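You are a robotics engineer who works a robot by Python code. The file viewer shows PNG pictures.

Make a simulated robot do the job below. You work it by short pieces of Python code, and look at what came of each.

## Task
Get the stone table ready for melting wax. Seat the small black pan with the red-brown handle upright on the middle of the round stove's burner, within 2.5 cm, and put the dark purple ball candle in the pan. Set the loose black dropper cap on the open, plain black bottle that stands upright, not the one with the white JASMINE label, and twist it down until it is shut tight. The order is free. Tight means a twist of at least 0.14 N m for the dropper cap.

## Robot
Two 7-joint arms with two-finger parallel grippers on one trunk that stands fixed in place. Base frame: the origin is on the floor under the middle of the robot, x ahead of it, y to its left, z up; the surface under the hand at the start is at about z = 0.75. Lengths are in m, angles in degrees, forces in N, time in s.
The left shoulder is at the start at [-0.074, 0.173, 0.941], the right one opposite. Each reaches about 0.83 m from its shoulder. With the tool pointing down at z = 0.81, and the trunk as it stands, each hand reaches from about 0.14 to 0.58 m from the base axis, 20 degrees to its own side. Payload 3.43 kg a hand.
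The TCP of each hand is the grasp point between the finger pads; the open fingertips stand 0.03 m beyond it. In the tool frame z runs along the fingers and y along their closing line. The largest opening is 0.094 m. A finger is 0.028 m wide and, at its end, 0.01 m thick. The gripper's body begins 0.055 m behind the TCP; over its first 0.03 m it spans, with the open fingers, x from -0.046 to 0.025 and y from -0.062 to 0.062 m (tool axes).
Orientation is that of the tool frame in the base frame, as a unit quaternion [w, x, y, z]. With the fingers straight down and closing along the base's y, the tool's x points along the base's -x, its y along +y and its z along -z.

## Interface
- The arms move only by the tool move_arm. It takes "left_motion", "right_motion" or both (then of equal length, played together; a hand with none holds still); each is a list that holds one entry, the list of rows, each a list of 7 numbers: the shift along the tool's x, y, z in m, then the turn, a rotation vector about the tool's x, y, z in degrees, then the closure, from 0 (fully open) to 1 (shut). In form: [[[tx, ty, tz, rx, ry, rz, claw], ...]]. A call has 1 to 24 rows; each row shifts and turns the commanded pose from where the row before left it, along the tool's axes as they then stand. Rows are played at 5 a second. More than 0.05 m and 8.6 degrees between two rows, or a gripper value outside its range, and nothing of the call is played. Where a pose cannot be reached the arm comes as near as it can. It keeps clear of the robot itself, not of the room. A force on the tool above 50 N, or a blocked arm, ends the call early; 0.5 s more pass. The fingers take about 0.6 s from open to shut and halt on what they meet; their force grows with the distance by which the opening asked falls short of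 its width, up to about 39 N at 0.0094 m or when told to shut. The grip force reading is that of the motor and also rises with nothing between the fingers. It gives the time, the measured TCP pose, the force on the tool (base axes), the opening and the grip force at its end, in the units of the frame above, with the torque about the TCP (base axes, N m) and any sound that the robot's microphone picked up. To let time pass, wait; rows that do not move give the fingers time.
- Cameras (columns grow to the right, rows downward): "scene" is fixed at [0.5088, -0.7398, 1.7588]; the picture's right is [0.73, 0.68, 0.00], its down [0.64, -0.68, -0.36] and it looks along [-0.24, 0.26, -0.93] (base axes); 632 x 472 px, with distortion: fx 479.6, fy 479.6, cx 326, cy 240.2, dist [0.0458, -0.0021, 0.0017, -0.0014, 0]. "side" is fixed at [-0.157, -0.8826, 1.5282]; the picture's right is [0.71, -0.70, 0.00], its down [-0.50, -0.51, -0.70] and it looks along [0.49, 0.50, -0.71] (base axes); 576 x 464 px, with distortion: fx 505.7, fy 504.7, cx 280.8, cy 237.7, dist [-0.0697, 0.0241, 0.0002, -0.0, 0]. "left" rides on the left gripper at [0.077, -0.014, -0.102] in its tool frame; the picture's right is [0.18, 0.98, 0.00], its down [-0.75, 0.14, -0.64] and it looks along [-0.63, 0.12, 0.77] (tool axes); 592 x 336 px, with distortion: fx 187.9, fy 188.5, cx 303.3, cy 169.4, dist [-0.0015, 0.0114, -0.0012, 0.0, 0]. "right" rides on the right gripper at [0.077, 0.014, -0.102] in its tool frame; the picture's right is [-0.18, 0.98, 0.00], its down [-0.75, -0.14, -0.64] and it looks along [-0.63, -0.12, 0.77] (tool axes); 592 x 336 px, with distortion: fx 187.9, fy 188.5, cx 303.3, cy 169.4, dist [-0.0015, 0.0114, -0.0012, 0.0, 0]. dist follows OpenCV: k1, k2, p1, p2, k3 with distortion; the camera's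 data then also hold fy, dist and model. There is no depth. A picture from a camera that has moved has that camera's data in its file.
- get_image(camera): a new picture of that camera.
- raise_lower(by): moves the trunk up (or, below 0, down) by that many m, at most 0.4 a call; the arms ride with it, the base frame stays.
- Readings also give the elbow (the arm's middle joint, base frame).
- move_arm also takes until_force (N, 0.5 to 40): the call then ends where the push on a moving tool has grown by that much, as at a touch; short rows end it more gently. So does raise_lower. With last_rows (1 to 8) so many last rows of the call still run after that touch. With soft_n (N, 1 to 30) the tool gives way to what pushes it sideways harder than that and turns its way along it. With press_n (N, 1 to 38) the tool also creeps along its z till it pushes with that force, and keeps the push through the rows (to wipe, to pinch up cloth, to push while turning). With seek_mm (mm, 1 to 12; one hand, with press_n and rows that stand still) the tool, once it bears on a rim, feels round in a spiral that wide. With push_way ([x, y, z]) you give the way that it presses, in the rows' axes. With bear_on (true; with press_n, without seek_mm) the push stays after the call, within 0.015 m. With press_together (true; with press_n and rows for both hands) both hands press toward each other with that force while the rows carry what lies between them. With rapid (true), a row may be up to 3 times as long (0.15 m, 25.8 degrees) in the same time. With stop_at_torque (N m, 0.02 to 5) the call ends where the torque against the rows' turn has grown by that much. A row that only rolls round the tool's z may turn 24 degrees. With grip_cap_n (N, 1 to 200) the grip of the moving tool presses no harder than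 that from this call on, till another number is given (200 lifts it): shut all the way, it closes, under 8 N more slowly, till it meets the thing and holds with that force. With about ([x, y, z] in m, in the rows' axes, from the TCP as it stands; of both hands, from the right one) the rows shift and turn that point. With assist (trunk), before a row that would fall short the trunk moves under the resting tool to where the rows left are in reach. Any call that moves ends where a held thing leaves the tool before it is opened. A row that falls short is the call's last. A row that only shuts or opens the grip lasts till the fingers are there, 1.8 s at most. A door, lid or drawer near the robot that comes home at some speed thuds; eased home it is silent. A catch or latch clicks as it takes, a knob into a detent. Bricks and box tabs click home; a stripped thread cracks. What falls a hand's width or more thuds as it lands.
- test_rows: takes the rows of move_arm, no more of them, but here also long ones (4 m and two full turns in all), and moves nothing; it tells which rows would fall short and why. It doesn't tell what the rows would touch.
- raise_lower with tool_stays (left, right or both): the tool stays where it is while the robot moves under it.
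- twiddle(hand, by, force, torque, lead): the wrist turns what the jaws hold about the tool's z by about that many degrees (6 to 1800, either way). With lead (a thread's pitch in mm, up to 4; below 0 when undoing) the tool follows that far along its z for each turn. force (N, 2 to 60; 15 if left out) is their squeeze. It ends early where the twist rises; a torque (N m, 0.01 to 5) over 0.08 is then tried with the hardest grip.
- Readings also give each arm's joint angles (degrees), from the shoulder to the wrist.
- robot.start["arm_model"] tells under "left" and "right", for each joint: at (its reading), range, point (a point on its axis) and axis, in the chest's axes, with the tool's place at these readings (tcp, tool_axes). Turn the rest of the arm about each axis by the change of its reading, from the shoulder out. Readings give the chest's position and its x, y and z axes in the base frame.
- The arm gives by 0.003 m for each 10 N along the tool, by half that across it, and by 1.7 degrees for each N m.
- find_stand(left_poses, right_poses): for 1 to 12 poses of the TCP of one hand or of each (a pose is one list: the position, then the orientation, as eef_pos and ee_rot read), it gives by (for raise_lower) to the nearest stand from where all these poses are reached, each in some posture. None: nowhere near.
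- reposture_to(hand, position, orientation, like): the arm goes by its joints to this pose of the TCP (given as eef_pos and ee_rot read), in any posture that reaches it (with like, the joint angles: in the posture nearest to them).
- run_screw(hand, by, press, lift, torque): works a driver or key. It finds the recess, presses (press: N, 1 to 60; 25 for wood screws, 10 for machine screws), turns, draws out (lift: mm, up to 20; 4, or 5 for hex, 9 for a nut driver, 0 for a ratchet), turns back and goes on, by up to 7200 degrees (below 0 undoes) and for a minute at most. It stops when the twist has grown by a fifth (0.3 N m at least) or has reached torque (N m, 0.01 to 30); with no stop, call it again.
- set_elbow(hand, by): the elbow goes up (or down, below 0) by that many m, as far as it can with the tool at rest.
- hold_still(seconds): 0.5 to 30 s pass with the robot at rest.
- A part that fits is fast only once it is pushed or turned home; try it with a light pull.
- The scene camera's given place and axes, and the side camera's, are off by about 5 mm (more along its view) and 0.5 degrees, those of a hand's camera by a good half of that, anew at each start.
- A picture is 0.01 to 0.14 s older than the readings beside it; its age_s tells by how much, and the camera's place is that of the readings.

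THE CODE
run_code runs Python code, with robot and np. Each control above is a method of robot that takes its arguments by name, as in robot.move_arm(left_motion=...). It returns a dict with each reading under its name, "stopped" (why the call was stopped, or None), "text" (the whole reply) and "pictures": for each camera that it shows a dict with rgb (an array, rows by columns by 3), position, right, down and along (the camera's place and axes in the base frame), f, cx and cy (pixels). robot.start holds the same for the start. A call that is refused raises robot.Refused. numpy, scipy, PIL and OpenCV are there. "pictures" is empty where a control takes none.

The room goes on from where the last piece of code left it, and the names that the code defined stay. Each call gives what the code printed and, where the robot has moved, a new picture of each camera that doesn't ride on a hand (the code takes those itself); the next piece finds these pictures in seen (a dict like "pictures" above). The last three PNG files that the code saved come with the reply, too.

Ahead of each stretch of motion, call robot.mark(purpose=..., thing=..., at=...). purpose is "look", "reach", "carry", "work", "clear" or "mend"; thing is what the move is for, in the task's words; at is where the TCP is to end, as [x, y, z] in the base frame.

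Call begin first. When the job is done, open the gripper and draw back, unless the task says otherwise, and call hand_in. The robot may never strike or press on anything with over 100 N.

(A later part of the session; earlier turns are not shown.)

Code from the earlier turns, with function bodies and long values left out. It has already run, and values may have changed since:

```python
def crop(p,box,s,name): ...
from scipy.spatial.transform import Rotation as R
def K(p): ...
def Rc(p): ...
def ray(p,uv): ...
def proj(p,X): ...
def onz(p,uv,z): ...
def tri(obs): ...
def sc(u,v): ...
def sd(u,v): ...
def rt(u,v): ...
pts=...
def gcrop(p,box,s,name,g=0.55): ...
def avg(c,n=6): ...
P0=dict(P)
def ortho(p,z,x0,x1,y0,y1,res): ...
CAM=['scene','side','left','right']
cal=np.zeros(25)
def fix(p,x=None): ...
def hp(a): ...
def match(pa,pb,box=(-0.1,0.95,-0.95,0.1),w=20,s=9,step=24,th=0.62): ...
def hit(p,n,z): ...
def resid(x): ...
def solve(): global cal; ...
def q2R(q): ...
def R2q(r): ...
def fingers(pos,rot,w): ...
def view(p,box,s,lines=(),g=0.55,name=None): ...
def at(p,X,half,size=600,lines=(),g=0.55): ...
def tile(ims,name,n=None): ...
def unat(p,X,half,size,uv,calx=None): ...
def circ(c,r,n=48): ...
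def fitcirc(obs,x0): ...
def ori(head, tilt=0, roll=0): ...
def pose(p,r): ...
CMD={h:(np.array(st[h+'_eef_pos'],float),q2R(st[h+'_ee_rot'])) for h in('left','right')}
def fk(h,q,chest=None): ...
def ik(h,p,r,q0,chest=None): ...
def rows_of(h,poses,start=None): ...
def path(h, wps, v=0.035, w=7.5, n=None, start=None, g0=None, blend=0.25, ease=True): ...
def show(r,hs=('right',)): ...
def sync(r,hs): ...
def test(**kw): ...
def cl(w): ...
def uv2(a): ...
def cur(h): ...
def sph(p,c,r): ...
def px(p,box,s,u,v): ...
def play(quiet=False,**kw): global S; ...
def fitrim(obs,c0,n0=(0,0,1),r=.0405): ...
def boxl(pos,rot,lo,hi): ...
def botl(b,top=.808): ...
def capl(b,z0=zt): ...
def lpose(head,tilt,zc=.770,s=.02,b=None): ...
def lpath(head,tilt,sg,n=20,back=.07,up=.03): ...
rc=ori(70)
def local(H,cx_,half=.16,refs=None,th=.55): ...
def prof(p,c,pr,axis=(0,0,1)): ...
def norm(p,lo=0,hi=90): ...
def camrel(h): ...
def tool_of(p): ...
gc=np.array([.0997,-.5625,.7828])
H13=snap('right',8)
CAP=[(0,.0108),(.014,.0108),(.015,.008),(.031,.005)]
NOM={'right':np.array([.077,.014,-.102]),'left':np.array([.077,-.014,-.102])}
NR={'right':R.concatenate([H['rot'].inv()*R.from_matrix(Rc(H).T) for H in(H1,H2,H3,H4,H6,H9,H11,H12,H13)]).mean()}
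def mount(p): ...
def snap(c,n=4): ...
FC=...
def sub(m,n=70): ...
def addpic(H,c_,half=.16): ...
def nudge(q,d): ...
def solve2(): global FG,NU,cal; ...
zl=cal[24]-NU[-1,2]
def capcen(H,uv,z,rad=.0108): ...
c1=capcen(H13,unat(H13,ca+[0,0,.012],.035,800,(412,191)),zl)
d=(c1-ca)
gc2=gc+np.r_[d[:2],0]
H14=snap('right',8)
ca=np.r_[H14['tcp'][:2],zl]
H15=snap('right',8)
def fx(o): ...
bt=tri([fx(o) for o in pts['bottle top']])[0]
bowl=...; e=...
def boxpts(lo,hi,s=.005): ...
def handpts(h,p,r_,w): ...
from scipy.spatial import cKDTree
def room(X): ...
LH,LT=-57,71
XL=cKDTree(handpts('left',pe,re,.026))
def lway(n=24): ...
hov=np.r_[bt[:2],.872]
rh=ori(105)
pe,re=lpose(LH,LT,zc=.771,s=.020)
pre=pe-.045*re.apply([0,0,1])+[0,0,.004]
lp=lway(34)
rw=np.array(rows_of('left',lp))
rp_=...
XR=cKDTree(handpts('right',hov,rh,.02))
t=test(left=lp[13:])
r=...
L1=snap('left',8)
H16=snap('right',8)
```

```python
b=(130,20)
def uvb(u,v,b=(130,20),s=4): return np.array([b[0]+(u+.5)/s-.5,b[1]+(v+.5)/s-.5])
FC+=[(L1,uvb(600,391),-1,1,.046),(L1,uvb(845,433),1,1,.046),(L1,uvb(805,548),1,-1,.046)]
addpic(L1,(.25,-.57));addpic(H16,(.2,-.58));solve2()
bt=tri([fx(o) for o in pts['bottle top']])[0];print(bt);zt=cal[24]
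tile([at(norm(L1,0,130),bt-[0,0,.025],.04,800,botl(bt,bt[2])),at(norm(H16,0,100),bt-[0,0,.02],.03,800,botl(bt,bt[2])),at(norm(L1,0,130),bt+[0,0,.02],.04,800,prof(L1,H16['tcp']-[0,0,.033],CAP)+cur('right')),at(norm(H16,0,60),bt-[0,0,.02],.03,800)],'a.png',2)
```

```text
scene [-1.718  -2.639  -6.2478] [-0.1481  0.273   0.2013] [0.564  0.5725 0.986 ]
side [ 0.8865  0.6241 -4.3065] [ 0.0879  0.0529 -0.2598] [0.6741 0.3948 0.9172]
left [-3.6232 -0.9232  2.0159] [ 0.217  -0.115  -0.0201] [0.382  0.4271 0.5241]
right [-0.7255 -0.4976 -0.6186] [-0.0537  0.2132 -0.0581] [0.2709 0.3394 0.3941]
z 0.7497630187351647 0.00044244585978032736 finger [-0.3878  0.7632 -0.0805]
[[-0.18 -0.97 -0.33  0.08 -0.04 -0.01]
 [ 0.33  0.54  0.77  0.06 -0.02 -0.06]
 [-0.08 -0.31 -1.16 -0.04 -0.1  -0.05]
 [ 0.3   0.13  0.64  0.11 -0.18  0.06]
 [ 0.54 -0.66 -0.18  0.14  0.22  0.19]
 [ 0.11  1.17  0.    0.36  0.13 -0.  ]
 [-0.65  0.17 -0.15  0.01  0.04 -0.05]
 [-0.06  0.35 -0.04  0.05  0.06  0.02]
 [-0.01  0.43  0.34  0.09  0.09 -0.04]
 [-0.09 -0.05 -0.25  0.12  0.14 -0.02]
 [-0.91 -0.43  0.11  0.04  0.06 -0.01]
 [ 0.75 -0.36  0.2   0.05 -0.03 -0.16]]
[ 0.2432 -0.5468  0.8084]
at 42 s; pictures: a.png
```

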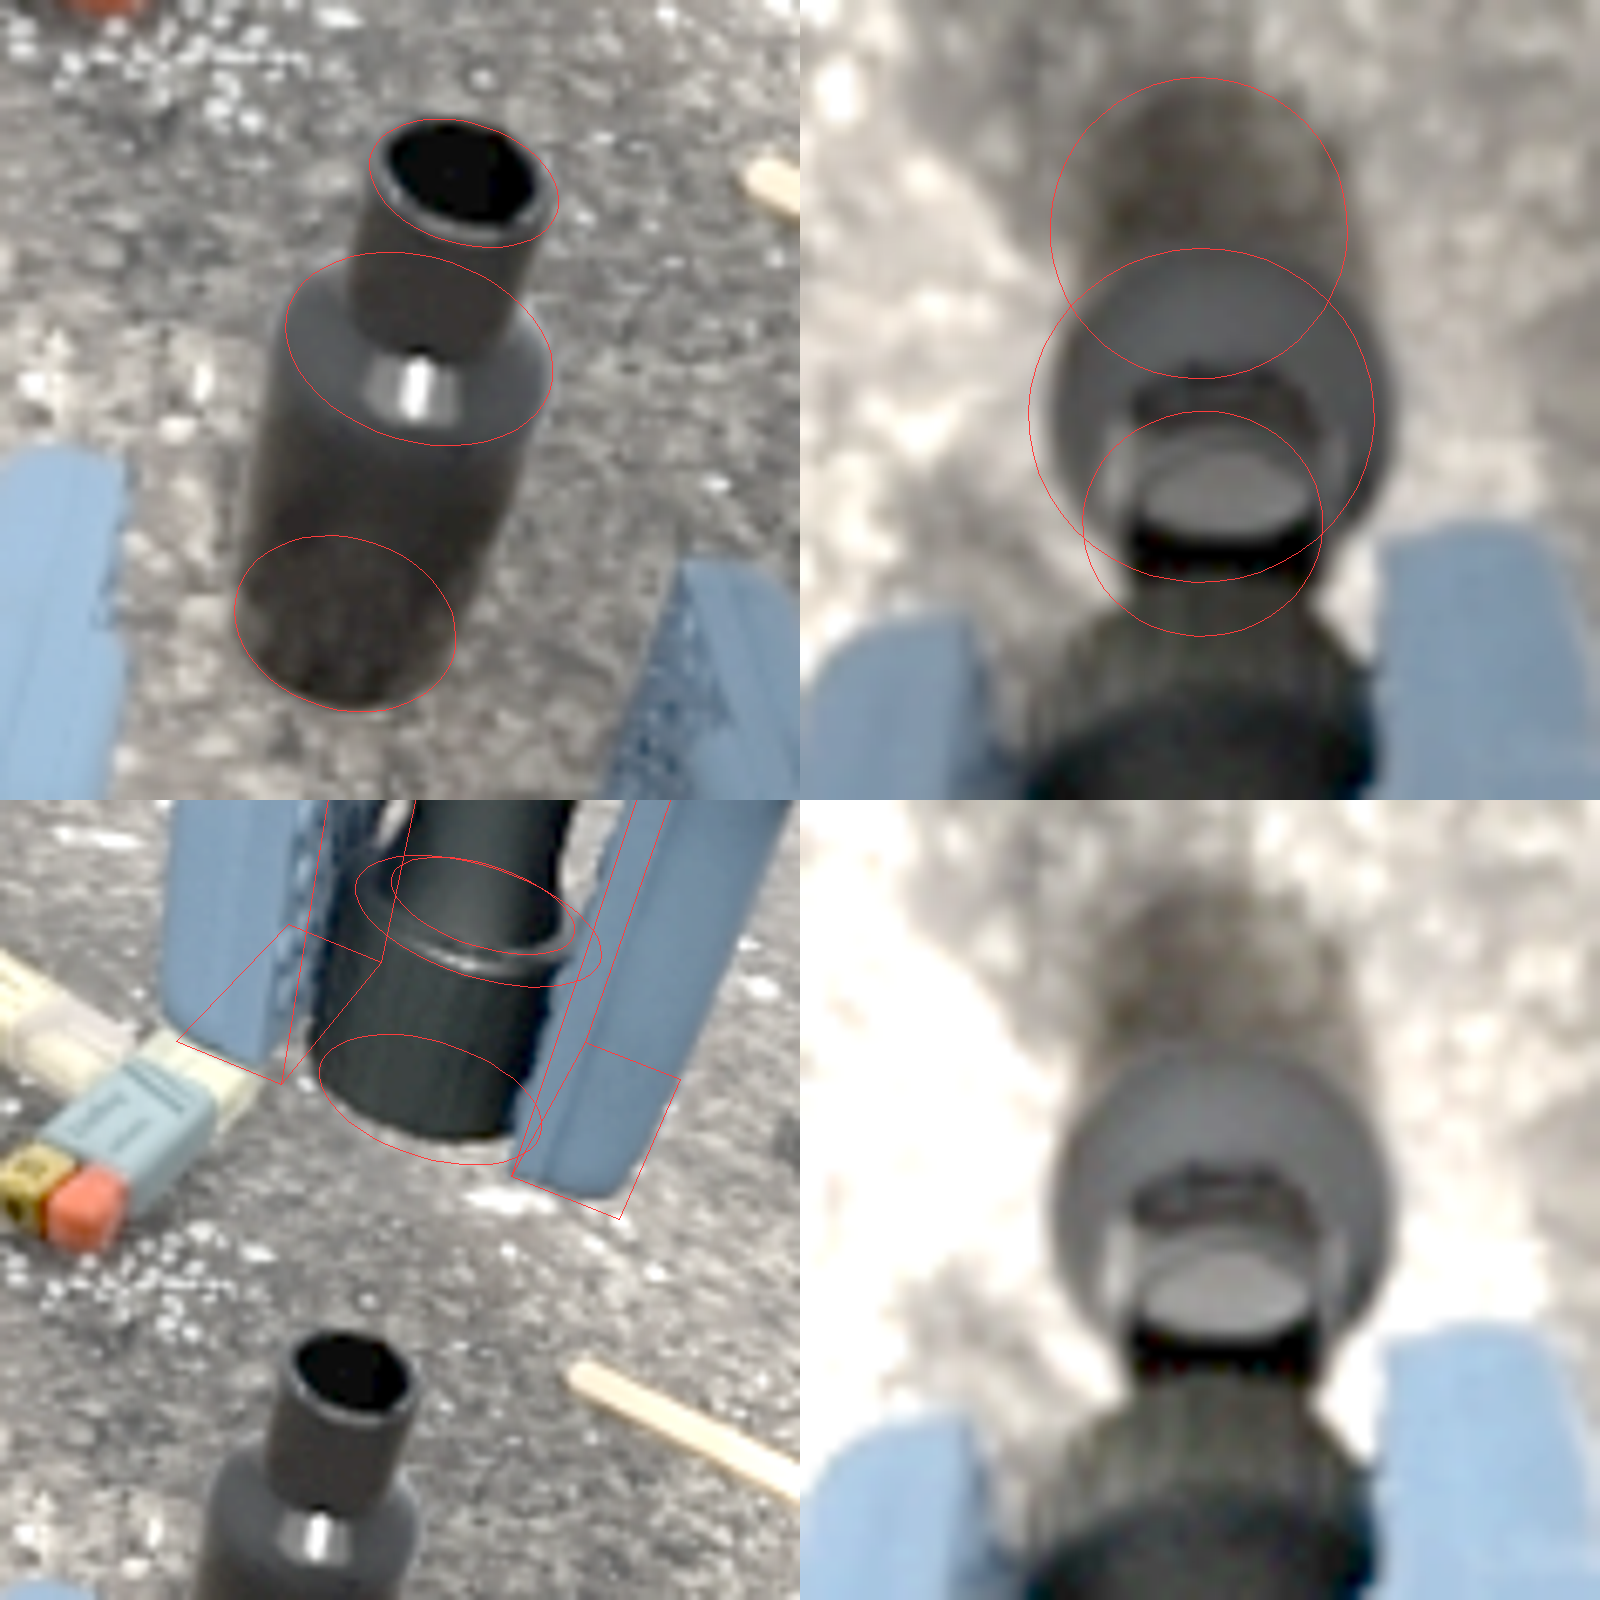

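```python
pe,re=lpose(LH,LT,zc=.771,s=.020)
pe2=pe+[-.0005,-.0004,.0016]
pa=path('left',[(pe2,re,cl(.042))],v=.008)
t=test(left=pa)
if 'every row' in t['text']:
    r=play(left=pa,until_force=4)
    L2=snap('left',8);H17=snap('right',8)
    print(room(handpts('left',L2['tcp'],L2['rot'],.042)),L2['rot'].inv().apply(np.r_[bt[:2],.771]-L2['tcp']))
    tile([at(norm(L2,0,130),bt-[0,0,.025],.05,800,botl(bt,bt[2])+cur('left')),at(norm(H17,0,100),bt-[0,0,.02],.05,800,botl(bt,bt[2])+cur('left'))],'a.png',2)
    local(L2,(.25,-.57))
```

```text
every row is in reach
left err mm [ 0.1792 -0.2034 -1.1114] deg [ 0.0598  0.0742 -0.2422]
t 44.7 stopped None
left [0.2326, -0.5315, 0.778] [0.278, 0.715, -0.39, 0.509] F [-0.3, 0.3, 0.3] T [-0.01, 0.01, 0.0] w 0.0431 0.0 [-69.1, 88.9, -6.0, 53.3, -145.0, 23.8, -39.5]
["left joints allow a turn about the tool's z of: [30.0, -270.0]", 'chest position: [-0.1048, 0.0003, 0.9452]']
(np.float64(0.005240951695025475), np.float64(0.013015821494408261)) [-0.0005 -0.0007  0.0198]
n 183 true-minus-read tcp mm [-0.7435  0.8832 -0.2341] deg [0.1028 0.0889 0.0107] res 0.0765958332532568
at 45 s; pictures: scene, side, a.png
```

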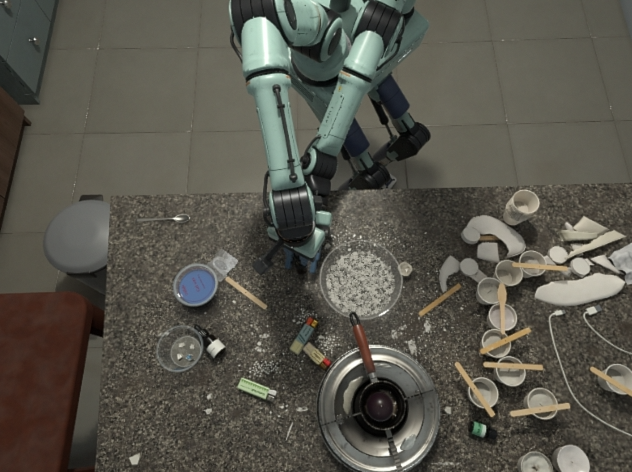

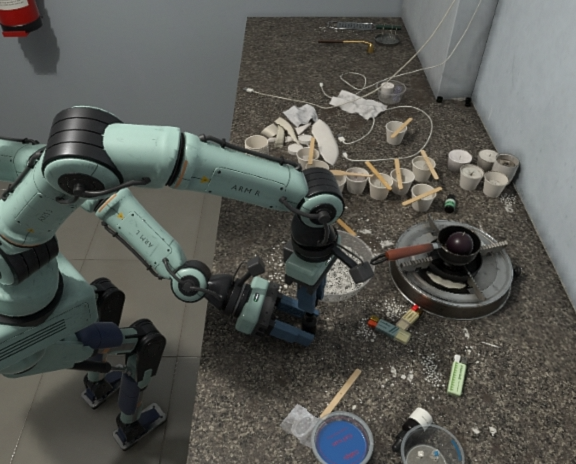

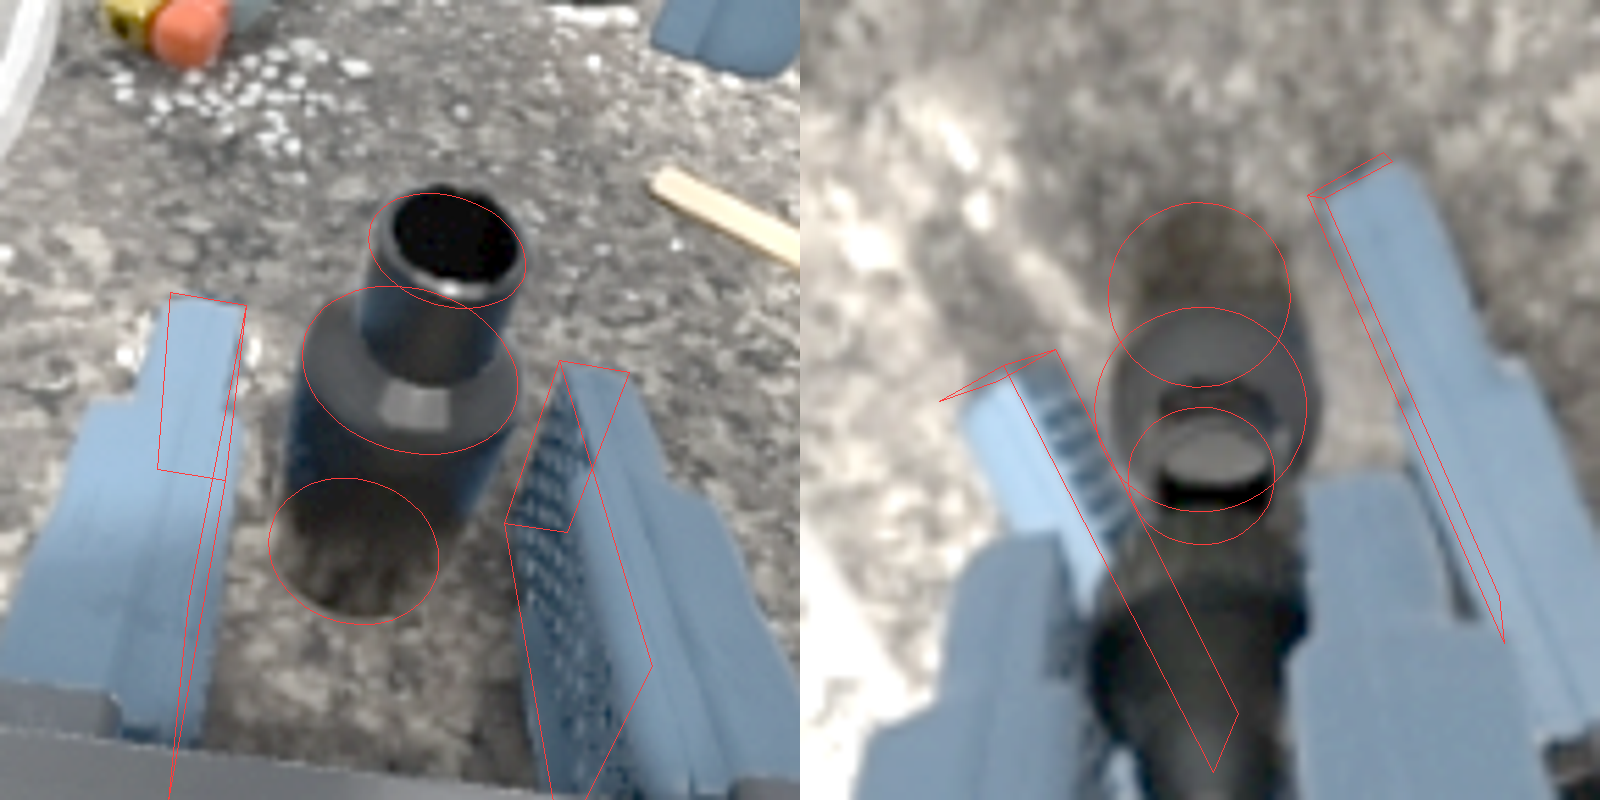

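```python
r=play(left=[(pe2,re,cl(w)) for w in(.035,.029,.025,.020,0,0,0)],grip_cap_n=200)
robot.mark(purpose='carry',thing='loose black dropper cap',at=[.2425,-.547,.835])
h2=np.array([.2421,-.5475,.8465])
pa=path('right',[(h2,rh,1)],v=.009)+[(h2,rh,1)]
t=test(right=pa)
if 'every row' in t['text']:
    r=play(right=pa);show(r,('left',))
L3=snap('left',8);H18=snap('right',8)
cb=H18['tcp']-[0,0,.033]
tile([at(norm(L3,0,130),bt+[0,0,.003],.03,800,botl(bt,bt[2])+prof(0,cb,CAP)),at(norm(H18,0,100),bt,.03,800,botl(bt,bt[2])+prof(0,cb,CAP)),at(norm(L3,0,100),bt+[0,0,.003],.03,800),at(norm(H18,0,60),bt,.03,800)],'a.png',2)
t=test(right=[(np.r_[h2[:2],.829],ori(105-24*k),1) for k in range(15)])
```

```text
left err mm [-0.1208 -0.4034 -1.1114] deg [ 0.1361  0.2146 -0.2294]
t 46.4 stopped None
left [0.2323, -0.5317, 0.778] [0.278, 0.716, -0.39, 0.508] F [0.2, -0.4, 0.0] T [0.02, 0.01, 0.02] w 0.0272 38.1 [-69.1, 88.9, -6.0, 53.2, -145.0, 23.8, -39.5]
["left joints allow a turn about the tool's z of: [30.0, -270.0]", 'chest position: [-0.1048, 0.0003, 0.9452]']
every row is in reach
right err mm [ 1.2 -0.1  0.2] deg [-0.1818  0.1395 -0.0463]
t 47.8 stopped None
right [0.2433, -0.5476, 0.8467] [0.002, 0.793, -0.609, 0.0] F [0.1, -0.3, -1.0] T [-0.03, 0.01, 0.02] w 0.0215 19.0 [76.4, 18.1, 40.8, 86.0, -23.7, 60.6, -137.6]
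["right joints allow a turn about the tool's z of: [320.0, -60.0]", 'chest position: [-0.1043, 0.001, 0.9468]']
t 47.8 stopped None
left [0.2323, -0.5317, 0.778] [0.277, 0.716, -0.39, 0.508] F [-0.1, -0.2, 1.0] T [-0.03, 0.01, 0.0] w 0.0272 37.8 [-69.1, 89.0, -6.0, 53.2, -145.1, 23.9, -39.5]
["right joints allow a turn about the tool's z of: [320.0, -60.0]", 'chest position: [-0.1043, 0.001, 0.9468]']
every row is in reach
at 48 s; pictures: scene, side, a.png
```

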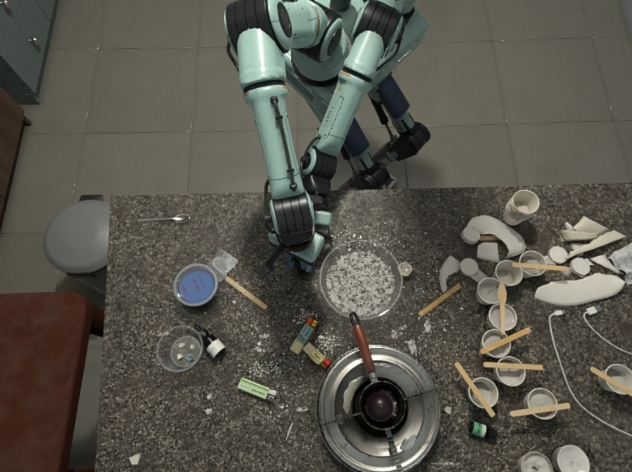

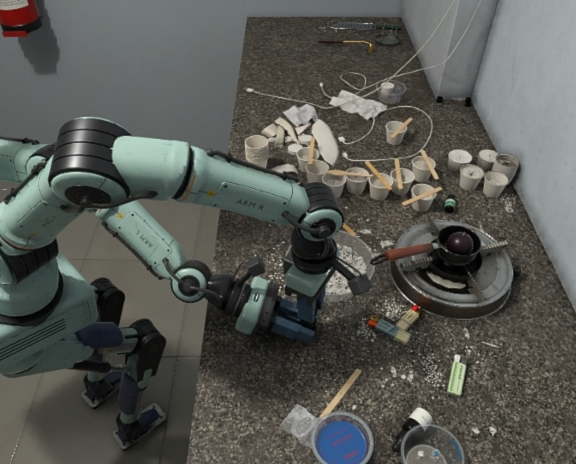

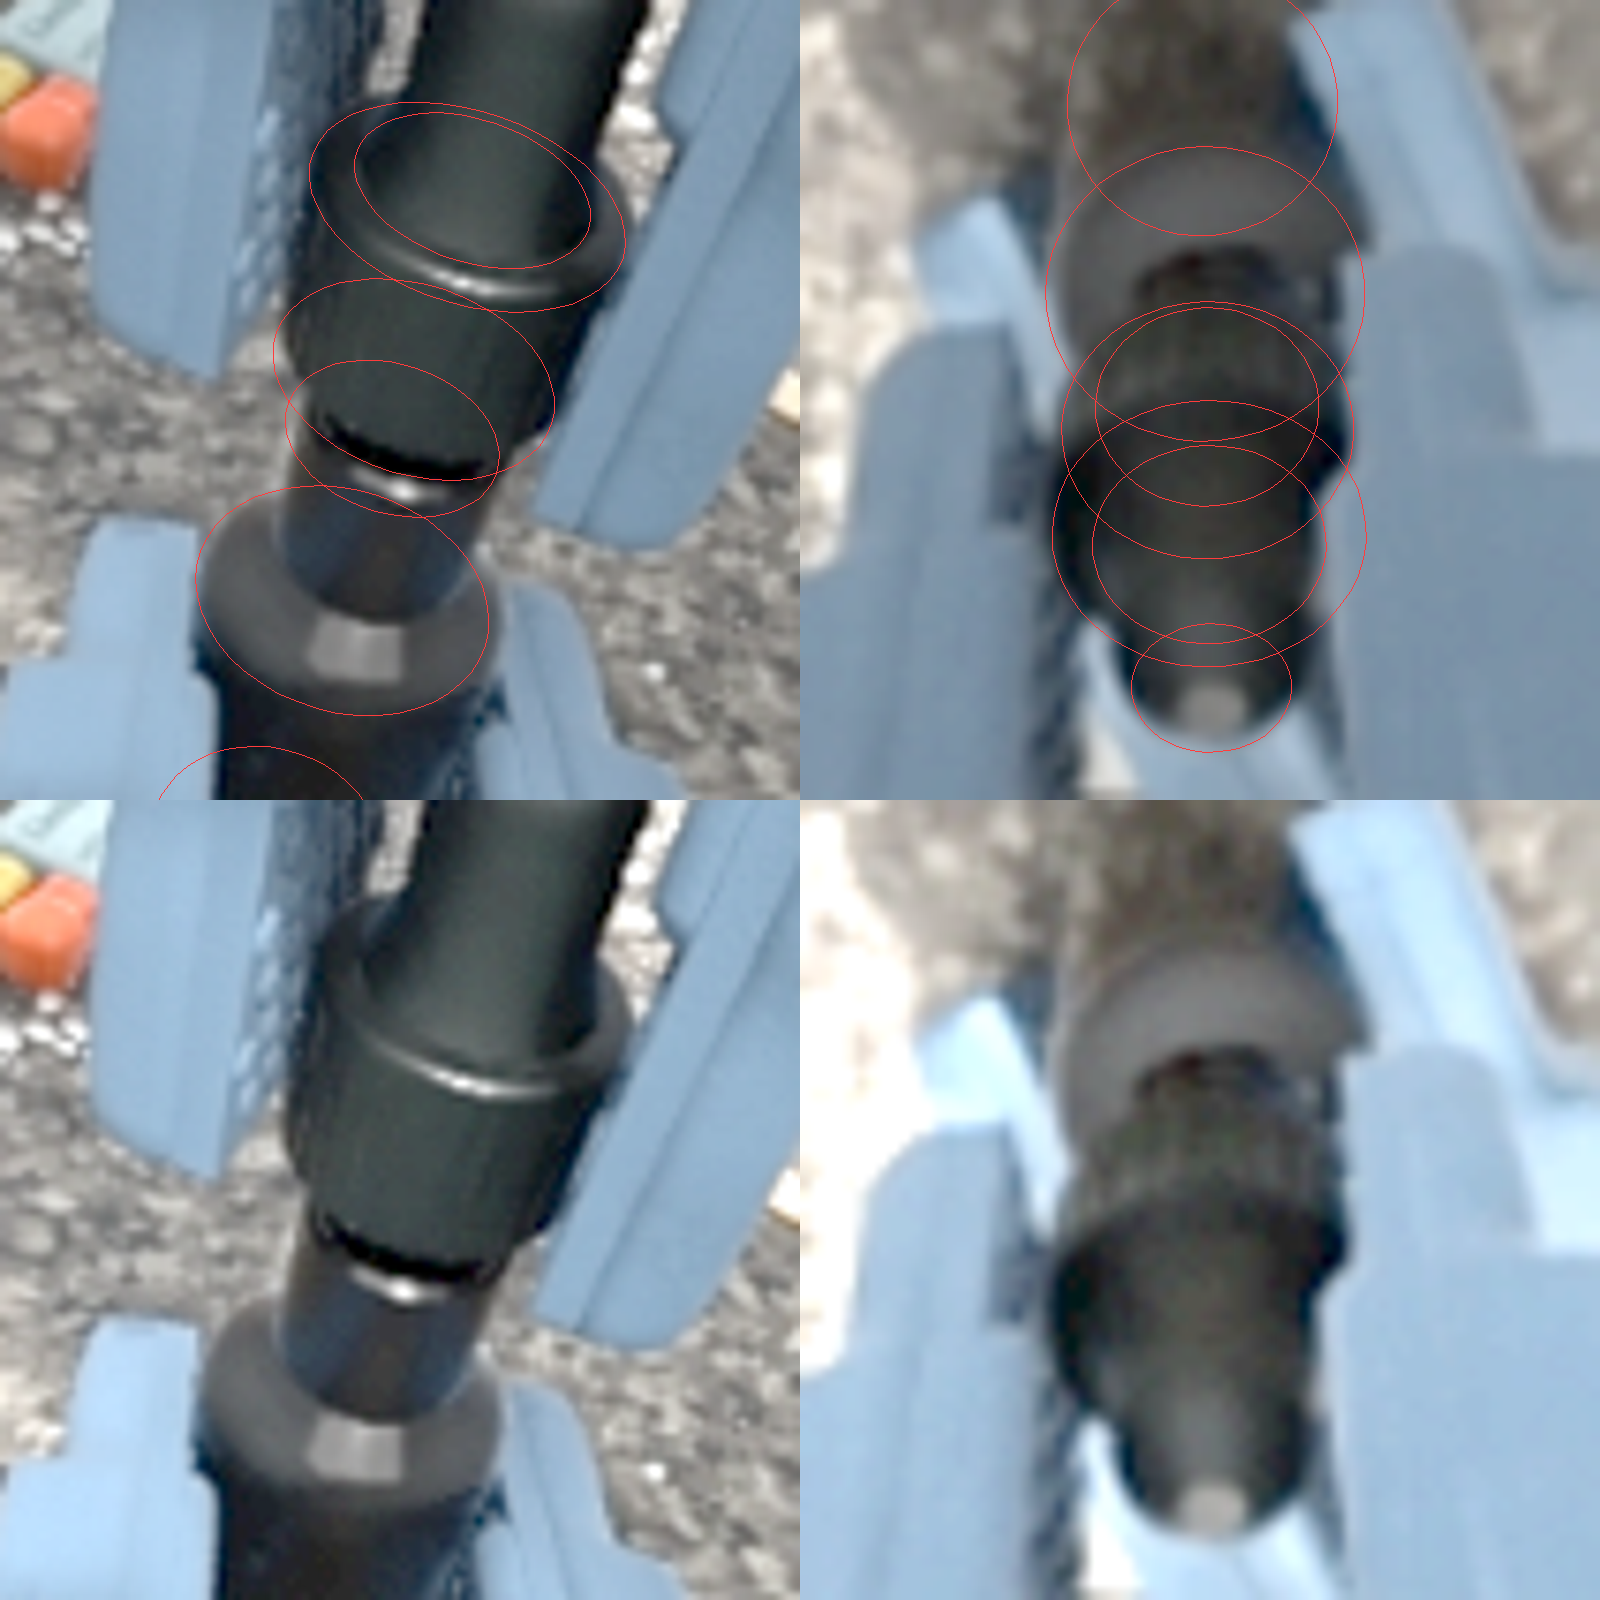

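```python
h3=h2+[-.0006,.0011,0]
pa=[(np.r_[h3[:2],z],rh,1) for z in[.8455,.844,.8425,.841,.8395,.838,.837,.836,.835,.834,.833,.832,.831,.830,.829]]
r=play(right=pa,until_force=3);show(r,('left',))
def look(name='a.png'):
    global LL_,HH_
    LL_=snap('left',6);HH_=snap('right',6);cb=HH_['tcp']-[0,0,.033]
    tile([at(norm(LL_,0,130),bt+[0,0,.003],.03,800,botl(bt,bt[2])[:2]+prof(0,cb,CAP[:2])),at(norm(HH_,0,100),bt,.03,800,botl(bt,bt[2])[:2]+prof(0,cb,CAP[:2]))],name,2)
look()
```

```text
right err mm [ 1.  -0.5  5.4] deg [-0.1818  0.1395 -0.0463]
t 50.5 stopped stopped in row 11 (right hand): the force on the tool changed by as much as was asked; the commanded pose now lies on the row's line, as far along as the tool got
right [0.2425, -0.5469, 0.8344] [0.002, 0.793, -0.609, 0.0] F [0.0, 0.2, 0.6] T [0.01, 0.01, 0.02] w 0.0215 19.3 [76.0, 18.9, 40.2, 87.2, -24.5, 58.8, -136.9]
["right joints allow a turn about the tool's z of: [330.0, -60.0]", 'chest position: [-0.1043, 0.001, 0.9468]', "stopped in row 11 (right hand): the force on the tool changed by as much as was asked; the commanded pose now lies on the row's line, as far along as the tool got"]
t 50.5 stopped stopped in row 11 (right hand): the force on the tool changed by as much as was asked; the commanded pose now lies on the row's line, as far along as the tool got
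left [0.2327, -0.532, 0.7779] [0.277, 0.716, -0.39, 0.509] F [1.2, 0.6, -1.5] T [0.02, -0.03, 0.04] w 0.0272 38.0 [-69.1, 89.1, -6.1, 53.0, -145.0, 23.8, -39.6]
["right joints allow a turn about the tool's z of: [330.0, -60.0]", 'chest position: [-0.1043, 0.001, 0.9468]', "stopped in row 11 (right hand): the force on the tool changed by as much as was asked; the commanded pose now lies on the row's line, as far along as the tool got"]
at 51 s; pictures: scene, side, a.png
```

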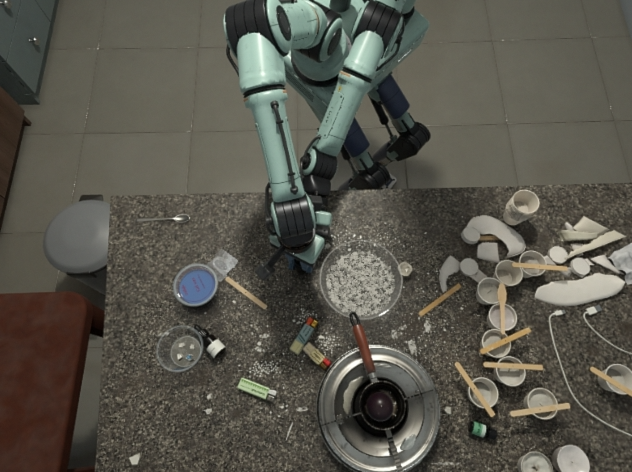

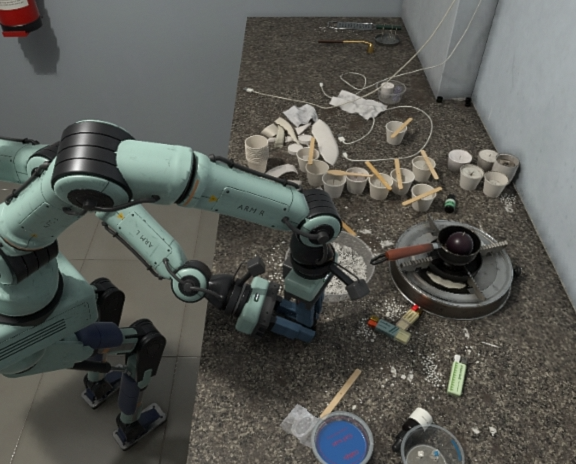

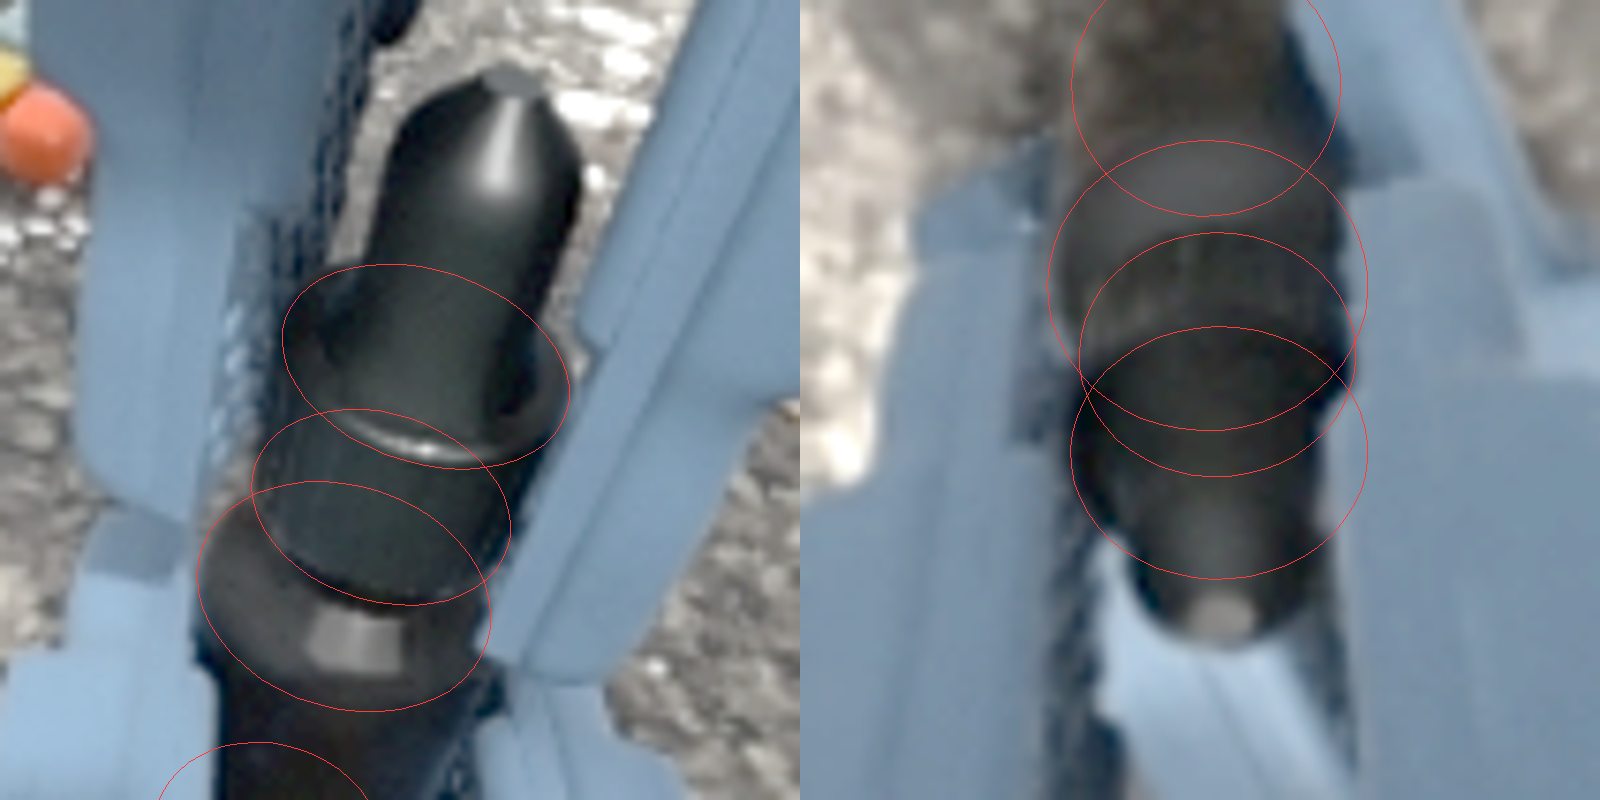

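```python
p0,r0=CMD['right']
robot.mark(purpose='work',thing='black dropper cap, twist it down',at=[float(p0[0]),float(p0[1]),.831])
def twist(steps,g=1):
    p0,r0=CMD['right'];return [(p0,r0*R.from_euler('z',a,degrees=True),g) for a in np.cumsum(steps)]
pa=twist([5,10]+[13.5]*22)
t=test(right=pa)
if 'every row' in t['text']:
    r=play(right=pa,press_n=4,stop_at_torque=0.10,grip_cap_n=13);show(r,('left',))
    print('turned',np.degrees((r0.inv()*CMD['right'][1]).as_rotvec()))
    look()
```

```text
every row is in reach
right err mm [-0.7 -1.1 -3.4] deg [ 0.1196 -0.0106 56.4809]
t 55.3 stopped stopped in row 22 (right hand): the torque grew by the amount asked; the commanded pose is now the measured one
right [0.2418, -0.548, 0.831] [0.001, 0.967, 0.254, 0.0] F [-0.3, -1.0, 0.9] T [0.03, -0.02, -0.18] w 0.0219 12.7 [39.4, 16.0, -7.8, 87.1, -4.9, 55.5, 104.3]
["right joints allow a turn about the tool's z of: [70.0, -290.0]", 'chest position: [-0.1045, 0.0009, 0.9467]', 'stopped in row 22 (right hand): the torque grew by the amount asked; the commanded pose is now the measured one']
t 55.3 stopped stopped in row 22 (right hand): the torque grew by the amount asked; the commanded pose is now the measured one
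left [0.2329, -0.5317, 0.778] [0.276, 0.717, -0.387, 0.509] F [0.4, 1.0, -0.5] T [-0.01, 0.08, 0.19] w 0.0272 38.7 [-69.3, 89.1, -6.3, 52.9, -144.1, 24.0, -39.9]
["right joints allow a turn about the tool's z of: [70.0, -290.0]", 'chest position: [-0.1045, 0.0009, 0.9467]', 'stopped in row 22 (right hand): the torque grew by the amount asked; the commanded pose is now the measured one']
turned [   0.1508    0.1477 -104.4807]
at 56 s; pictures: scene, side, a.png
```

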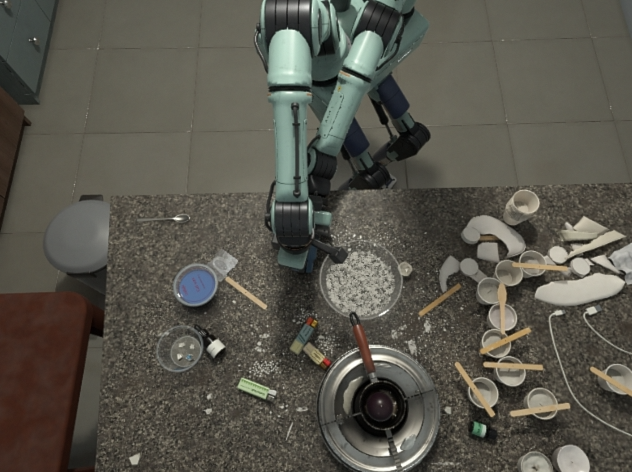

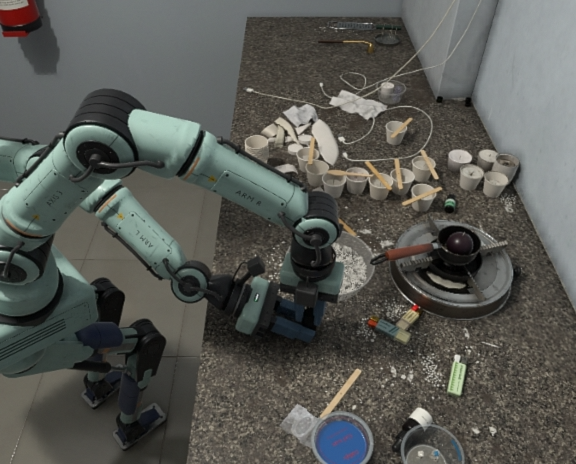

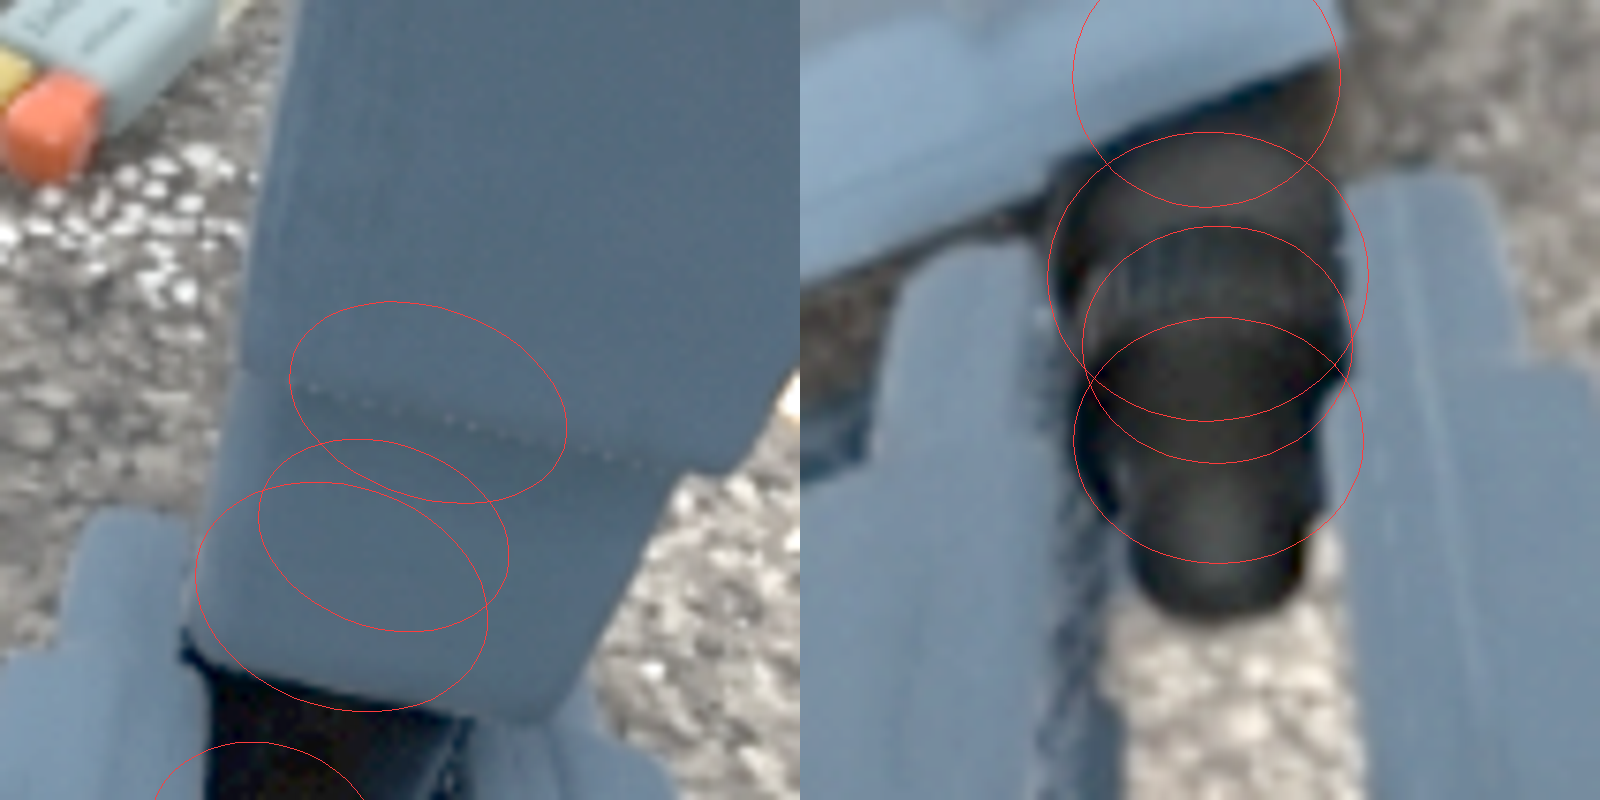

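```python
r=play(right=twist([.6,.6,.6,.6,.6,0,0,0]),grip_cap_n=22);show(r,('left',))
```

```text
right err mm [-0.2 -0.5  0. ] deg [-0.165   0.201   1.2207]
t 57.2 stopped None
right [0.2416, -0.5485, 0.831] [0.002, 0.971, 0.239, -0.002] F [-1.3, -0.9, 0.5] T [0.03, 0.02, 0.21] w 0.0218 22.7 [39.1, 16.0, -8.2, 87.1, -4.9, 55.5, 106.1]
["right joints allow a turn about the tool's z of: [70.0, -310.0]", 'chest position: [-0.1043, 0.001, 0.9468]']
t 57.2 stopped None
left [0.2325, -0.5316, 0.7783] [0.279, 0.715, -0.391, 0.508] F [1.5, 0.7, -0.3] T [-0.04, 0.03, -0.17] w 0.0272 38.3 [-68.8, 89.0, -5.7, 53.0, -145.8, 23.6, -39.1]
["right joints allow a turn about the tool's z of: [70.0, -310.0]", 'chest position: [-0.1043, 0.001, 0.9468]']
at 57 s; pictures: scene, side
```

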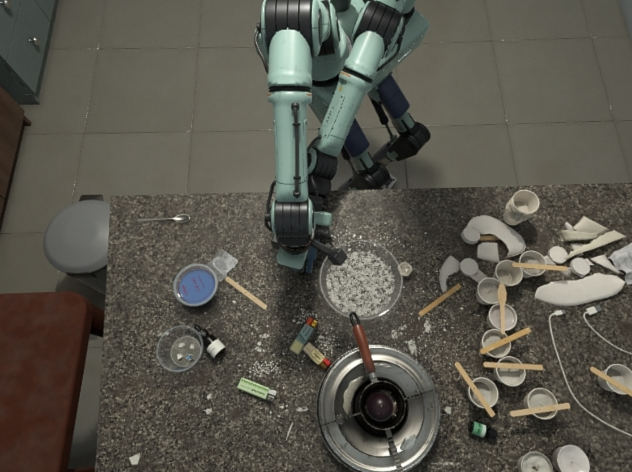

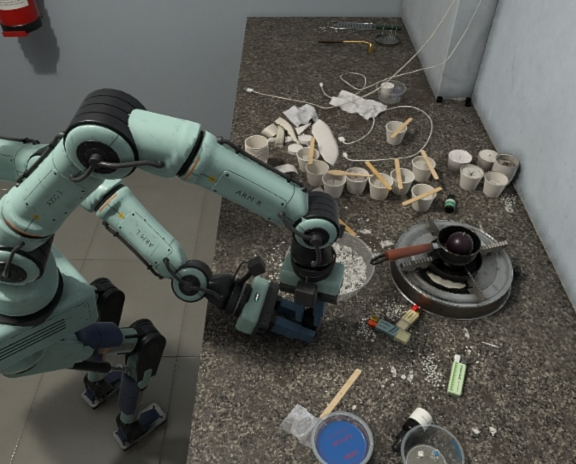

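```python
p0,r0=CMD['right']; up=p0+[0,-.01,.12]
robot.mark(purpose='clear',thing='black dropper cap',at=[float(x) for x in up])
pa=[(p0,r0,cl(.030))]*2+path('right',[(p0+[0,0,.045],r0,cl(.036)),(up,R.from_euler('z',20,degrees=True)*r0,0)],v=.02,g0=cl(.030))
r=play(right=pa);show(r,('left',))
L4=snap('left',8);H19=snap('right',6)
tile([at(norm(L4,0,120),bt,.035,800),at(norm(L4,0,120),bt,.035,800,botl(bt,bt[2])[:2]+prof(0,np.r_[bt[:2],.798],CAP)),at(norm(L2,0,120),bt,.035,800),at(norm(H19,0,120),bt,.035,800)],'a.png',2)
```

```text
right err mm [0.5 1.2 0.5] deg [-0.0416  0.3817  0.5942]
t 59.9 stopped None
right [0.2423, -0.5568, 0.9515] [0.0, 0.917, 0.399, -0.003] F [1.0, -0.4, 0.4] T [0.0, 0.0, -0.04] w 0.0936 0.1 [38.9, 10.3, -6.8, 72.8, -5.6, 75.6, 86.1]
["right joints allow a turn about the tool's z of: [90.0, -260.0]", 'chest position: [-0.1043, 0.001, 0.9468]']
t 59.9 stopped None
left [0.2324, -0.5314, 0.7783] [0.278, 0.715, -0.39, 0.509] F [-0.1, 0.5, -0.1] T [0.02, -0.01, 0.01] w 0.0272 38.0 [-69.1, 89.1, -6.1, 53.0, -145.0, 23.7, -39.6]
["right joints allow a turn about the tool's z of: [90.0, -260.0]", 'chest position: [-0.1043, 0.001, 0.9468]']
at 60 s; pictures: scene, side, a.png
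```

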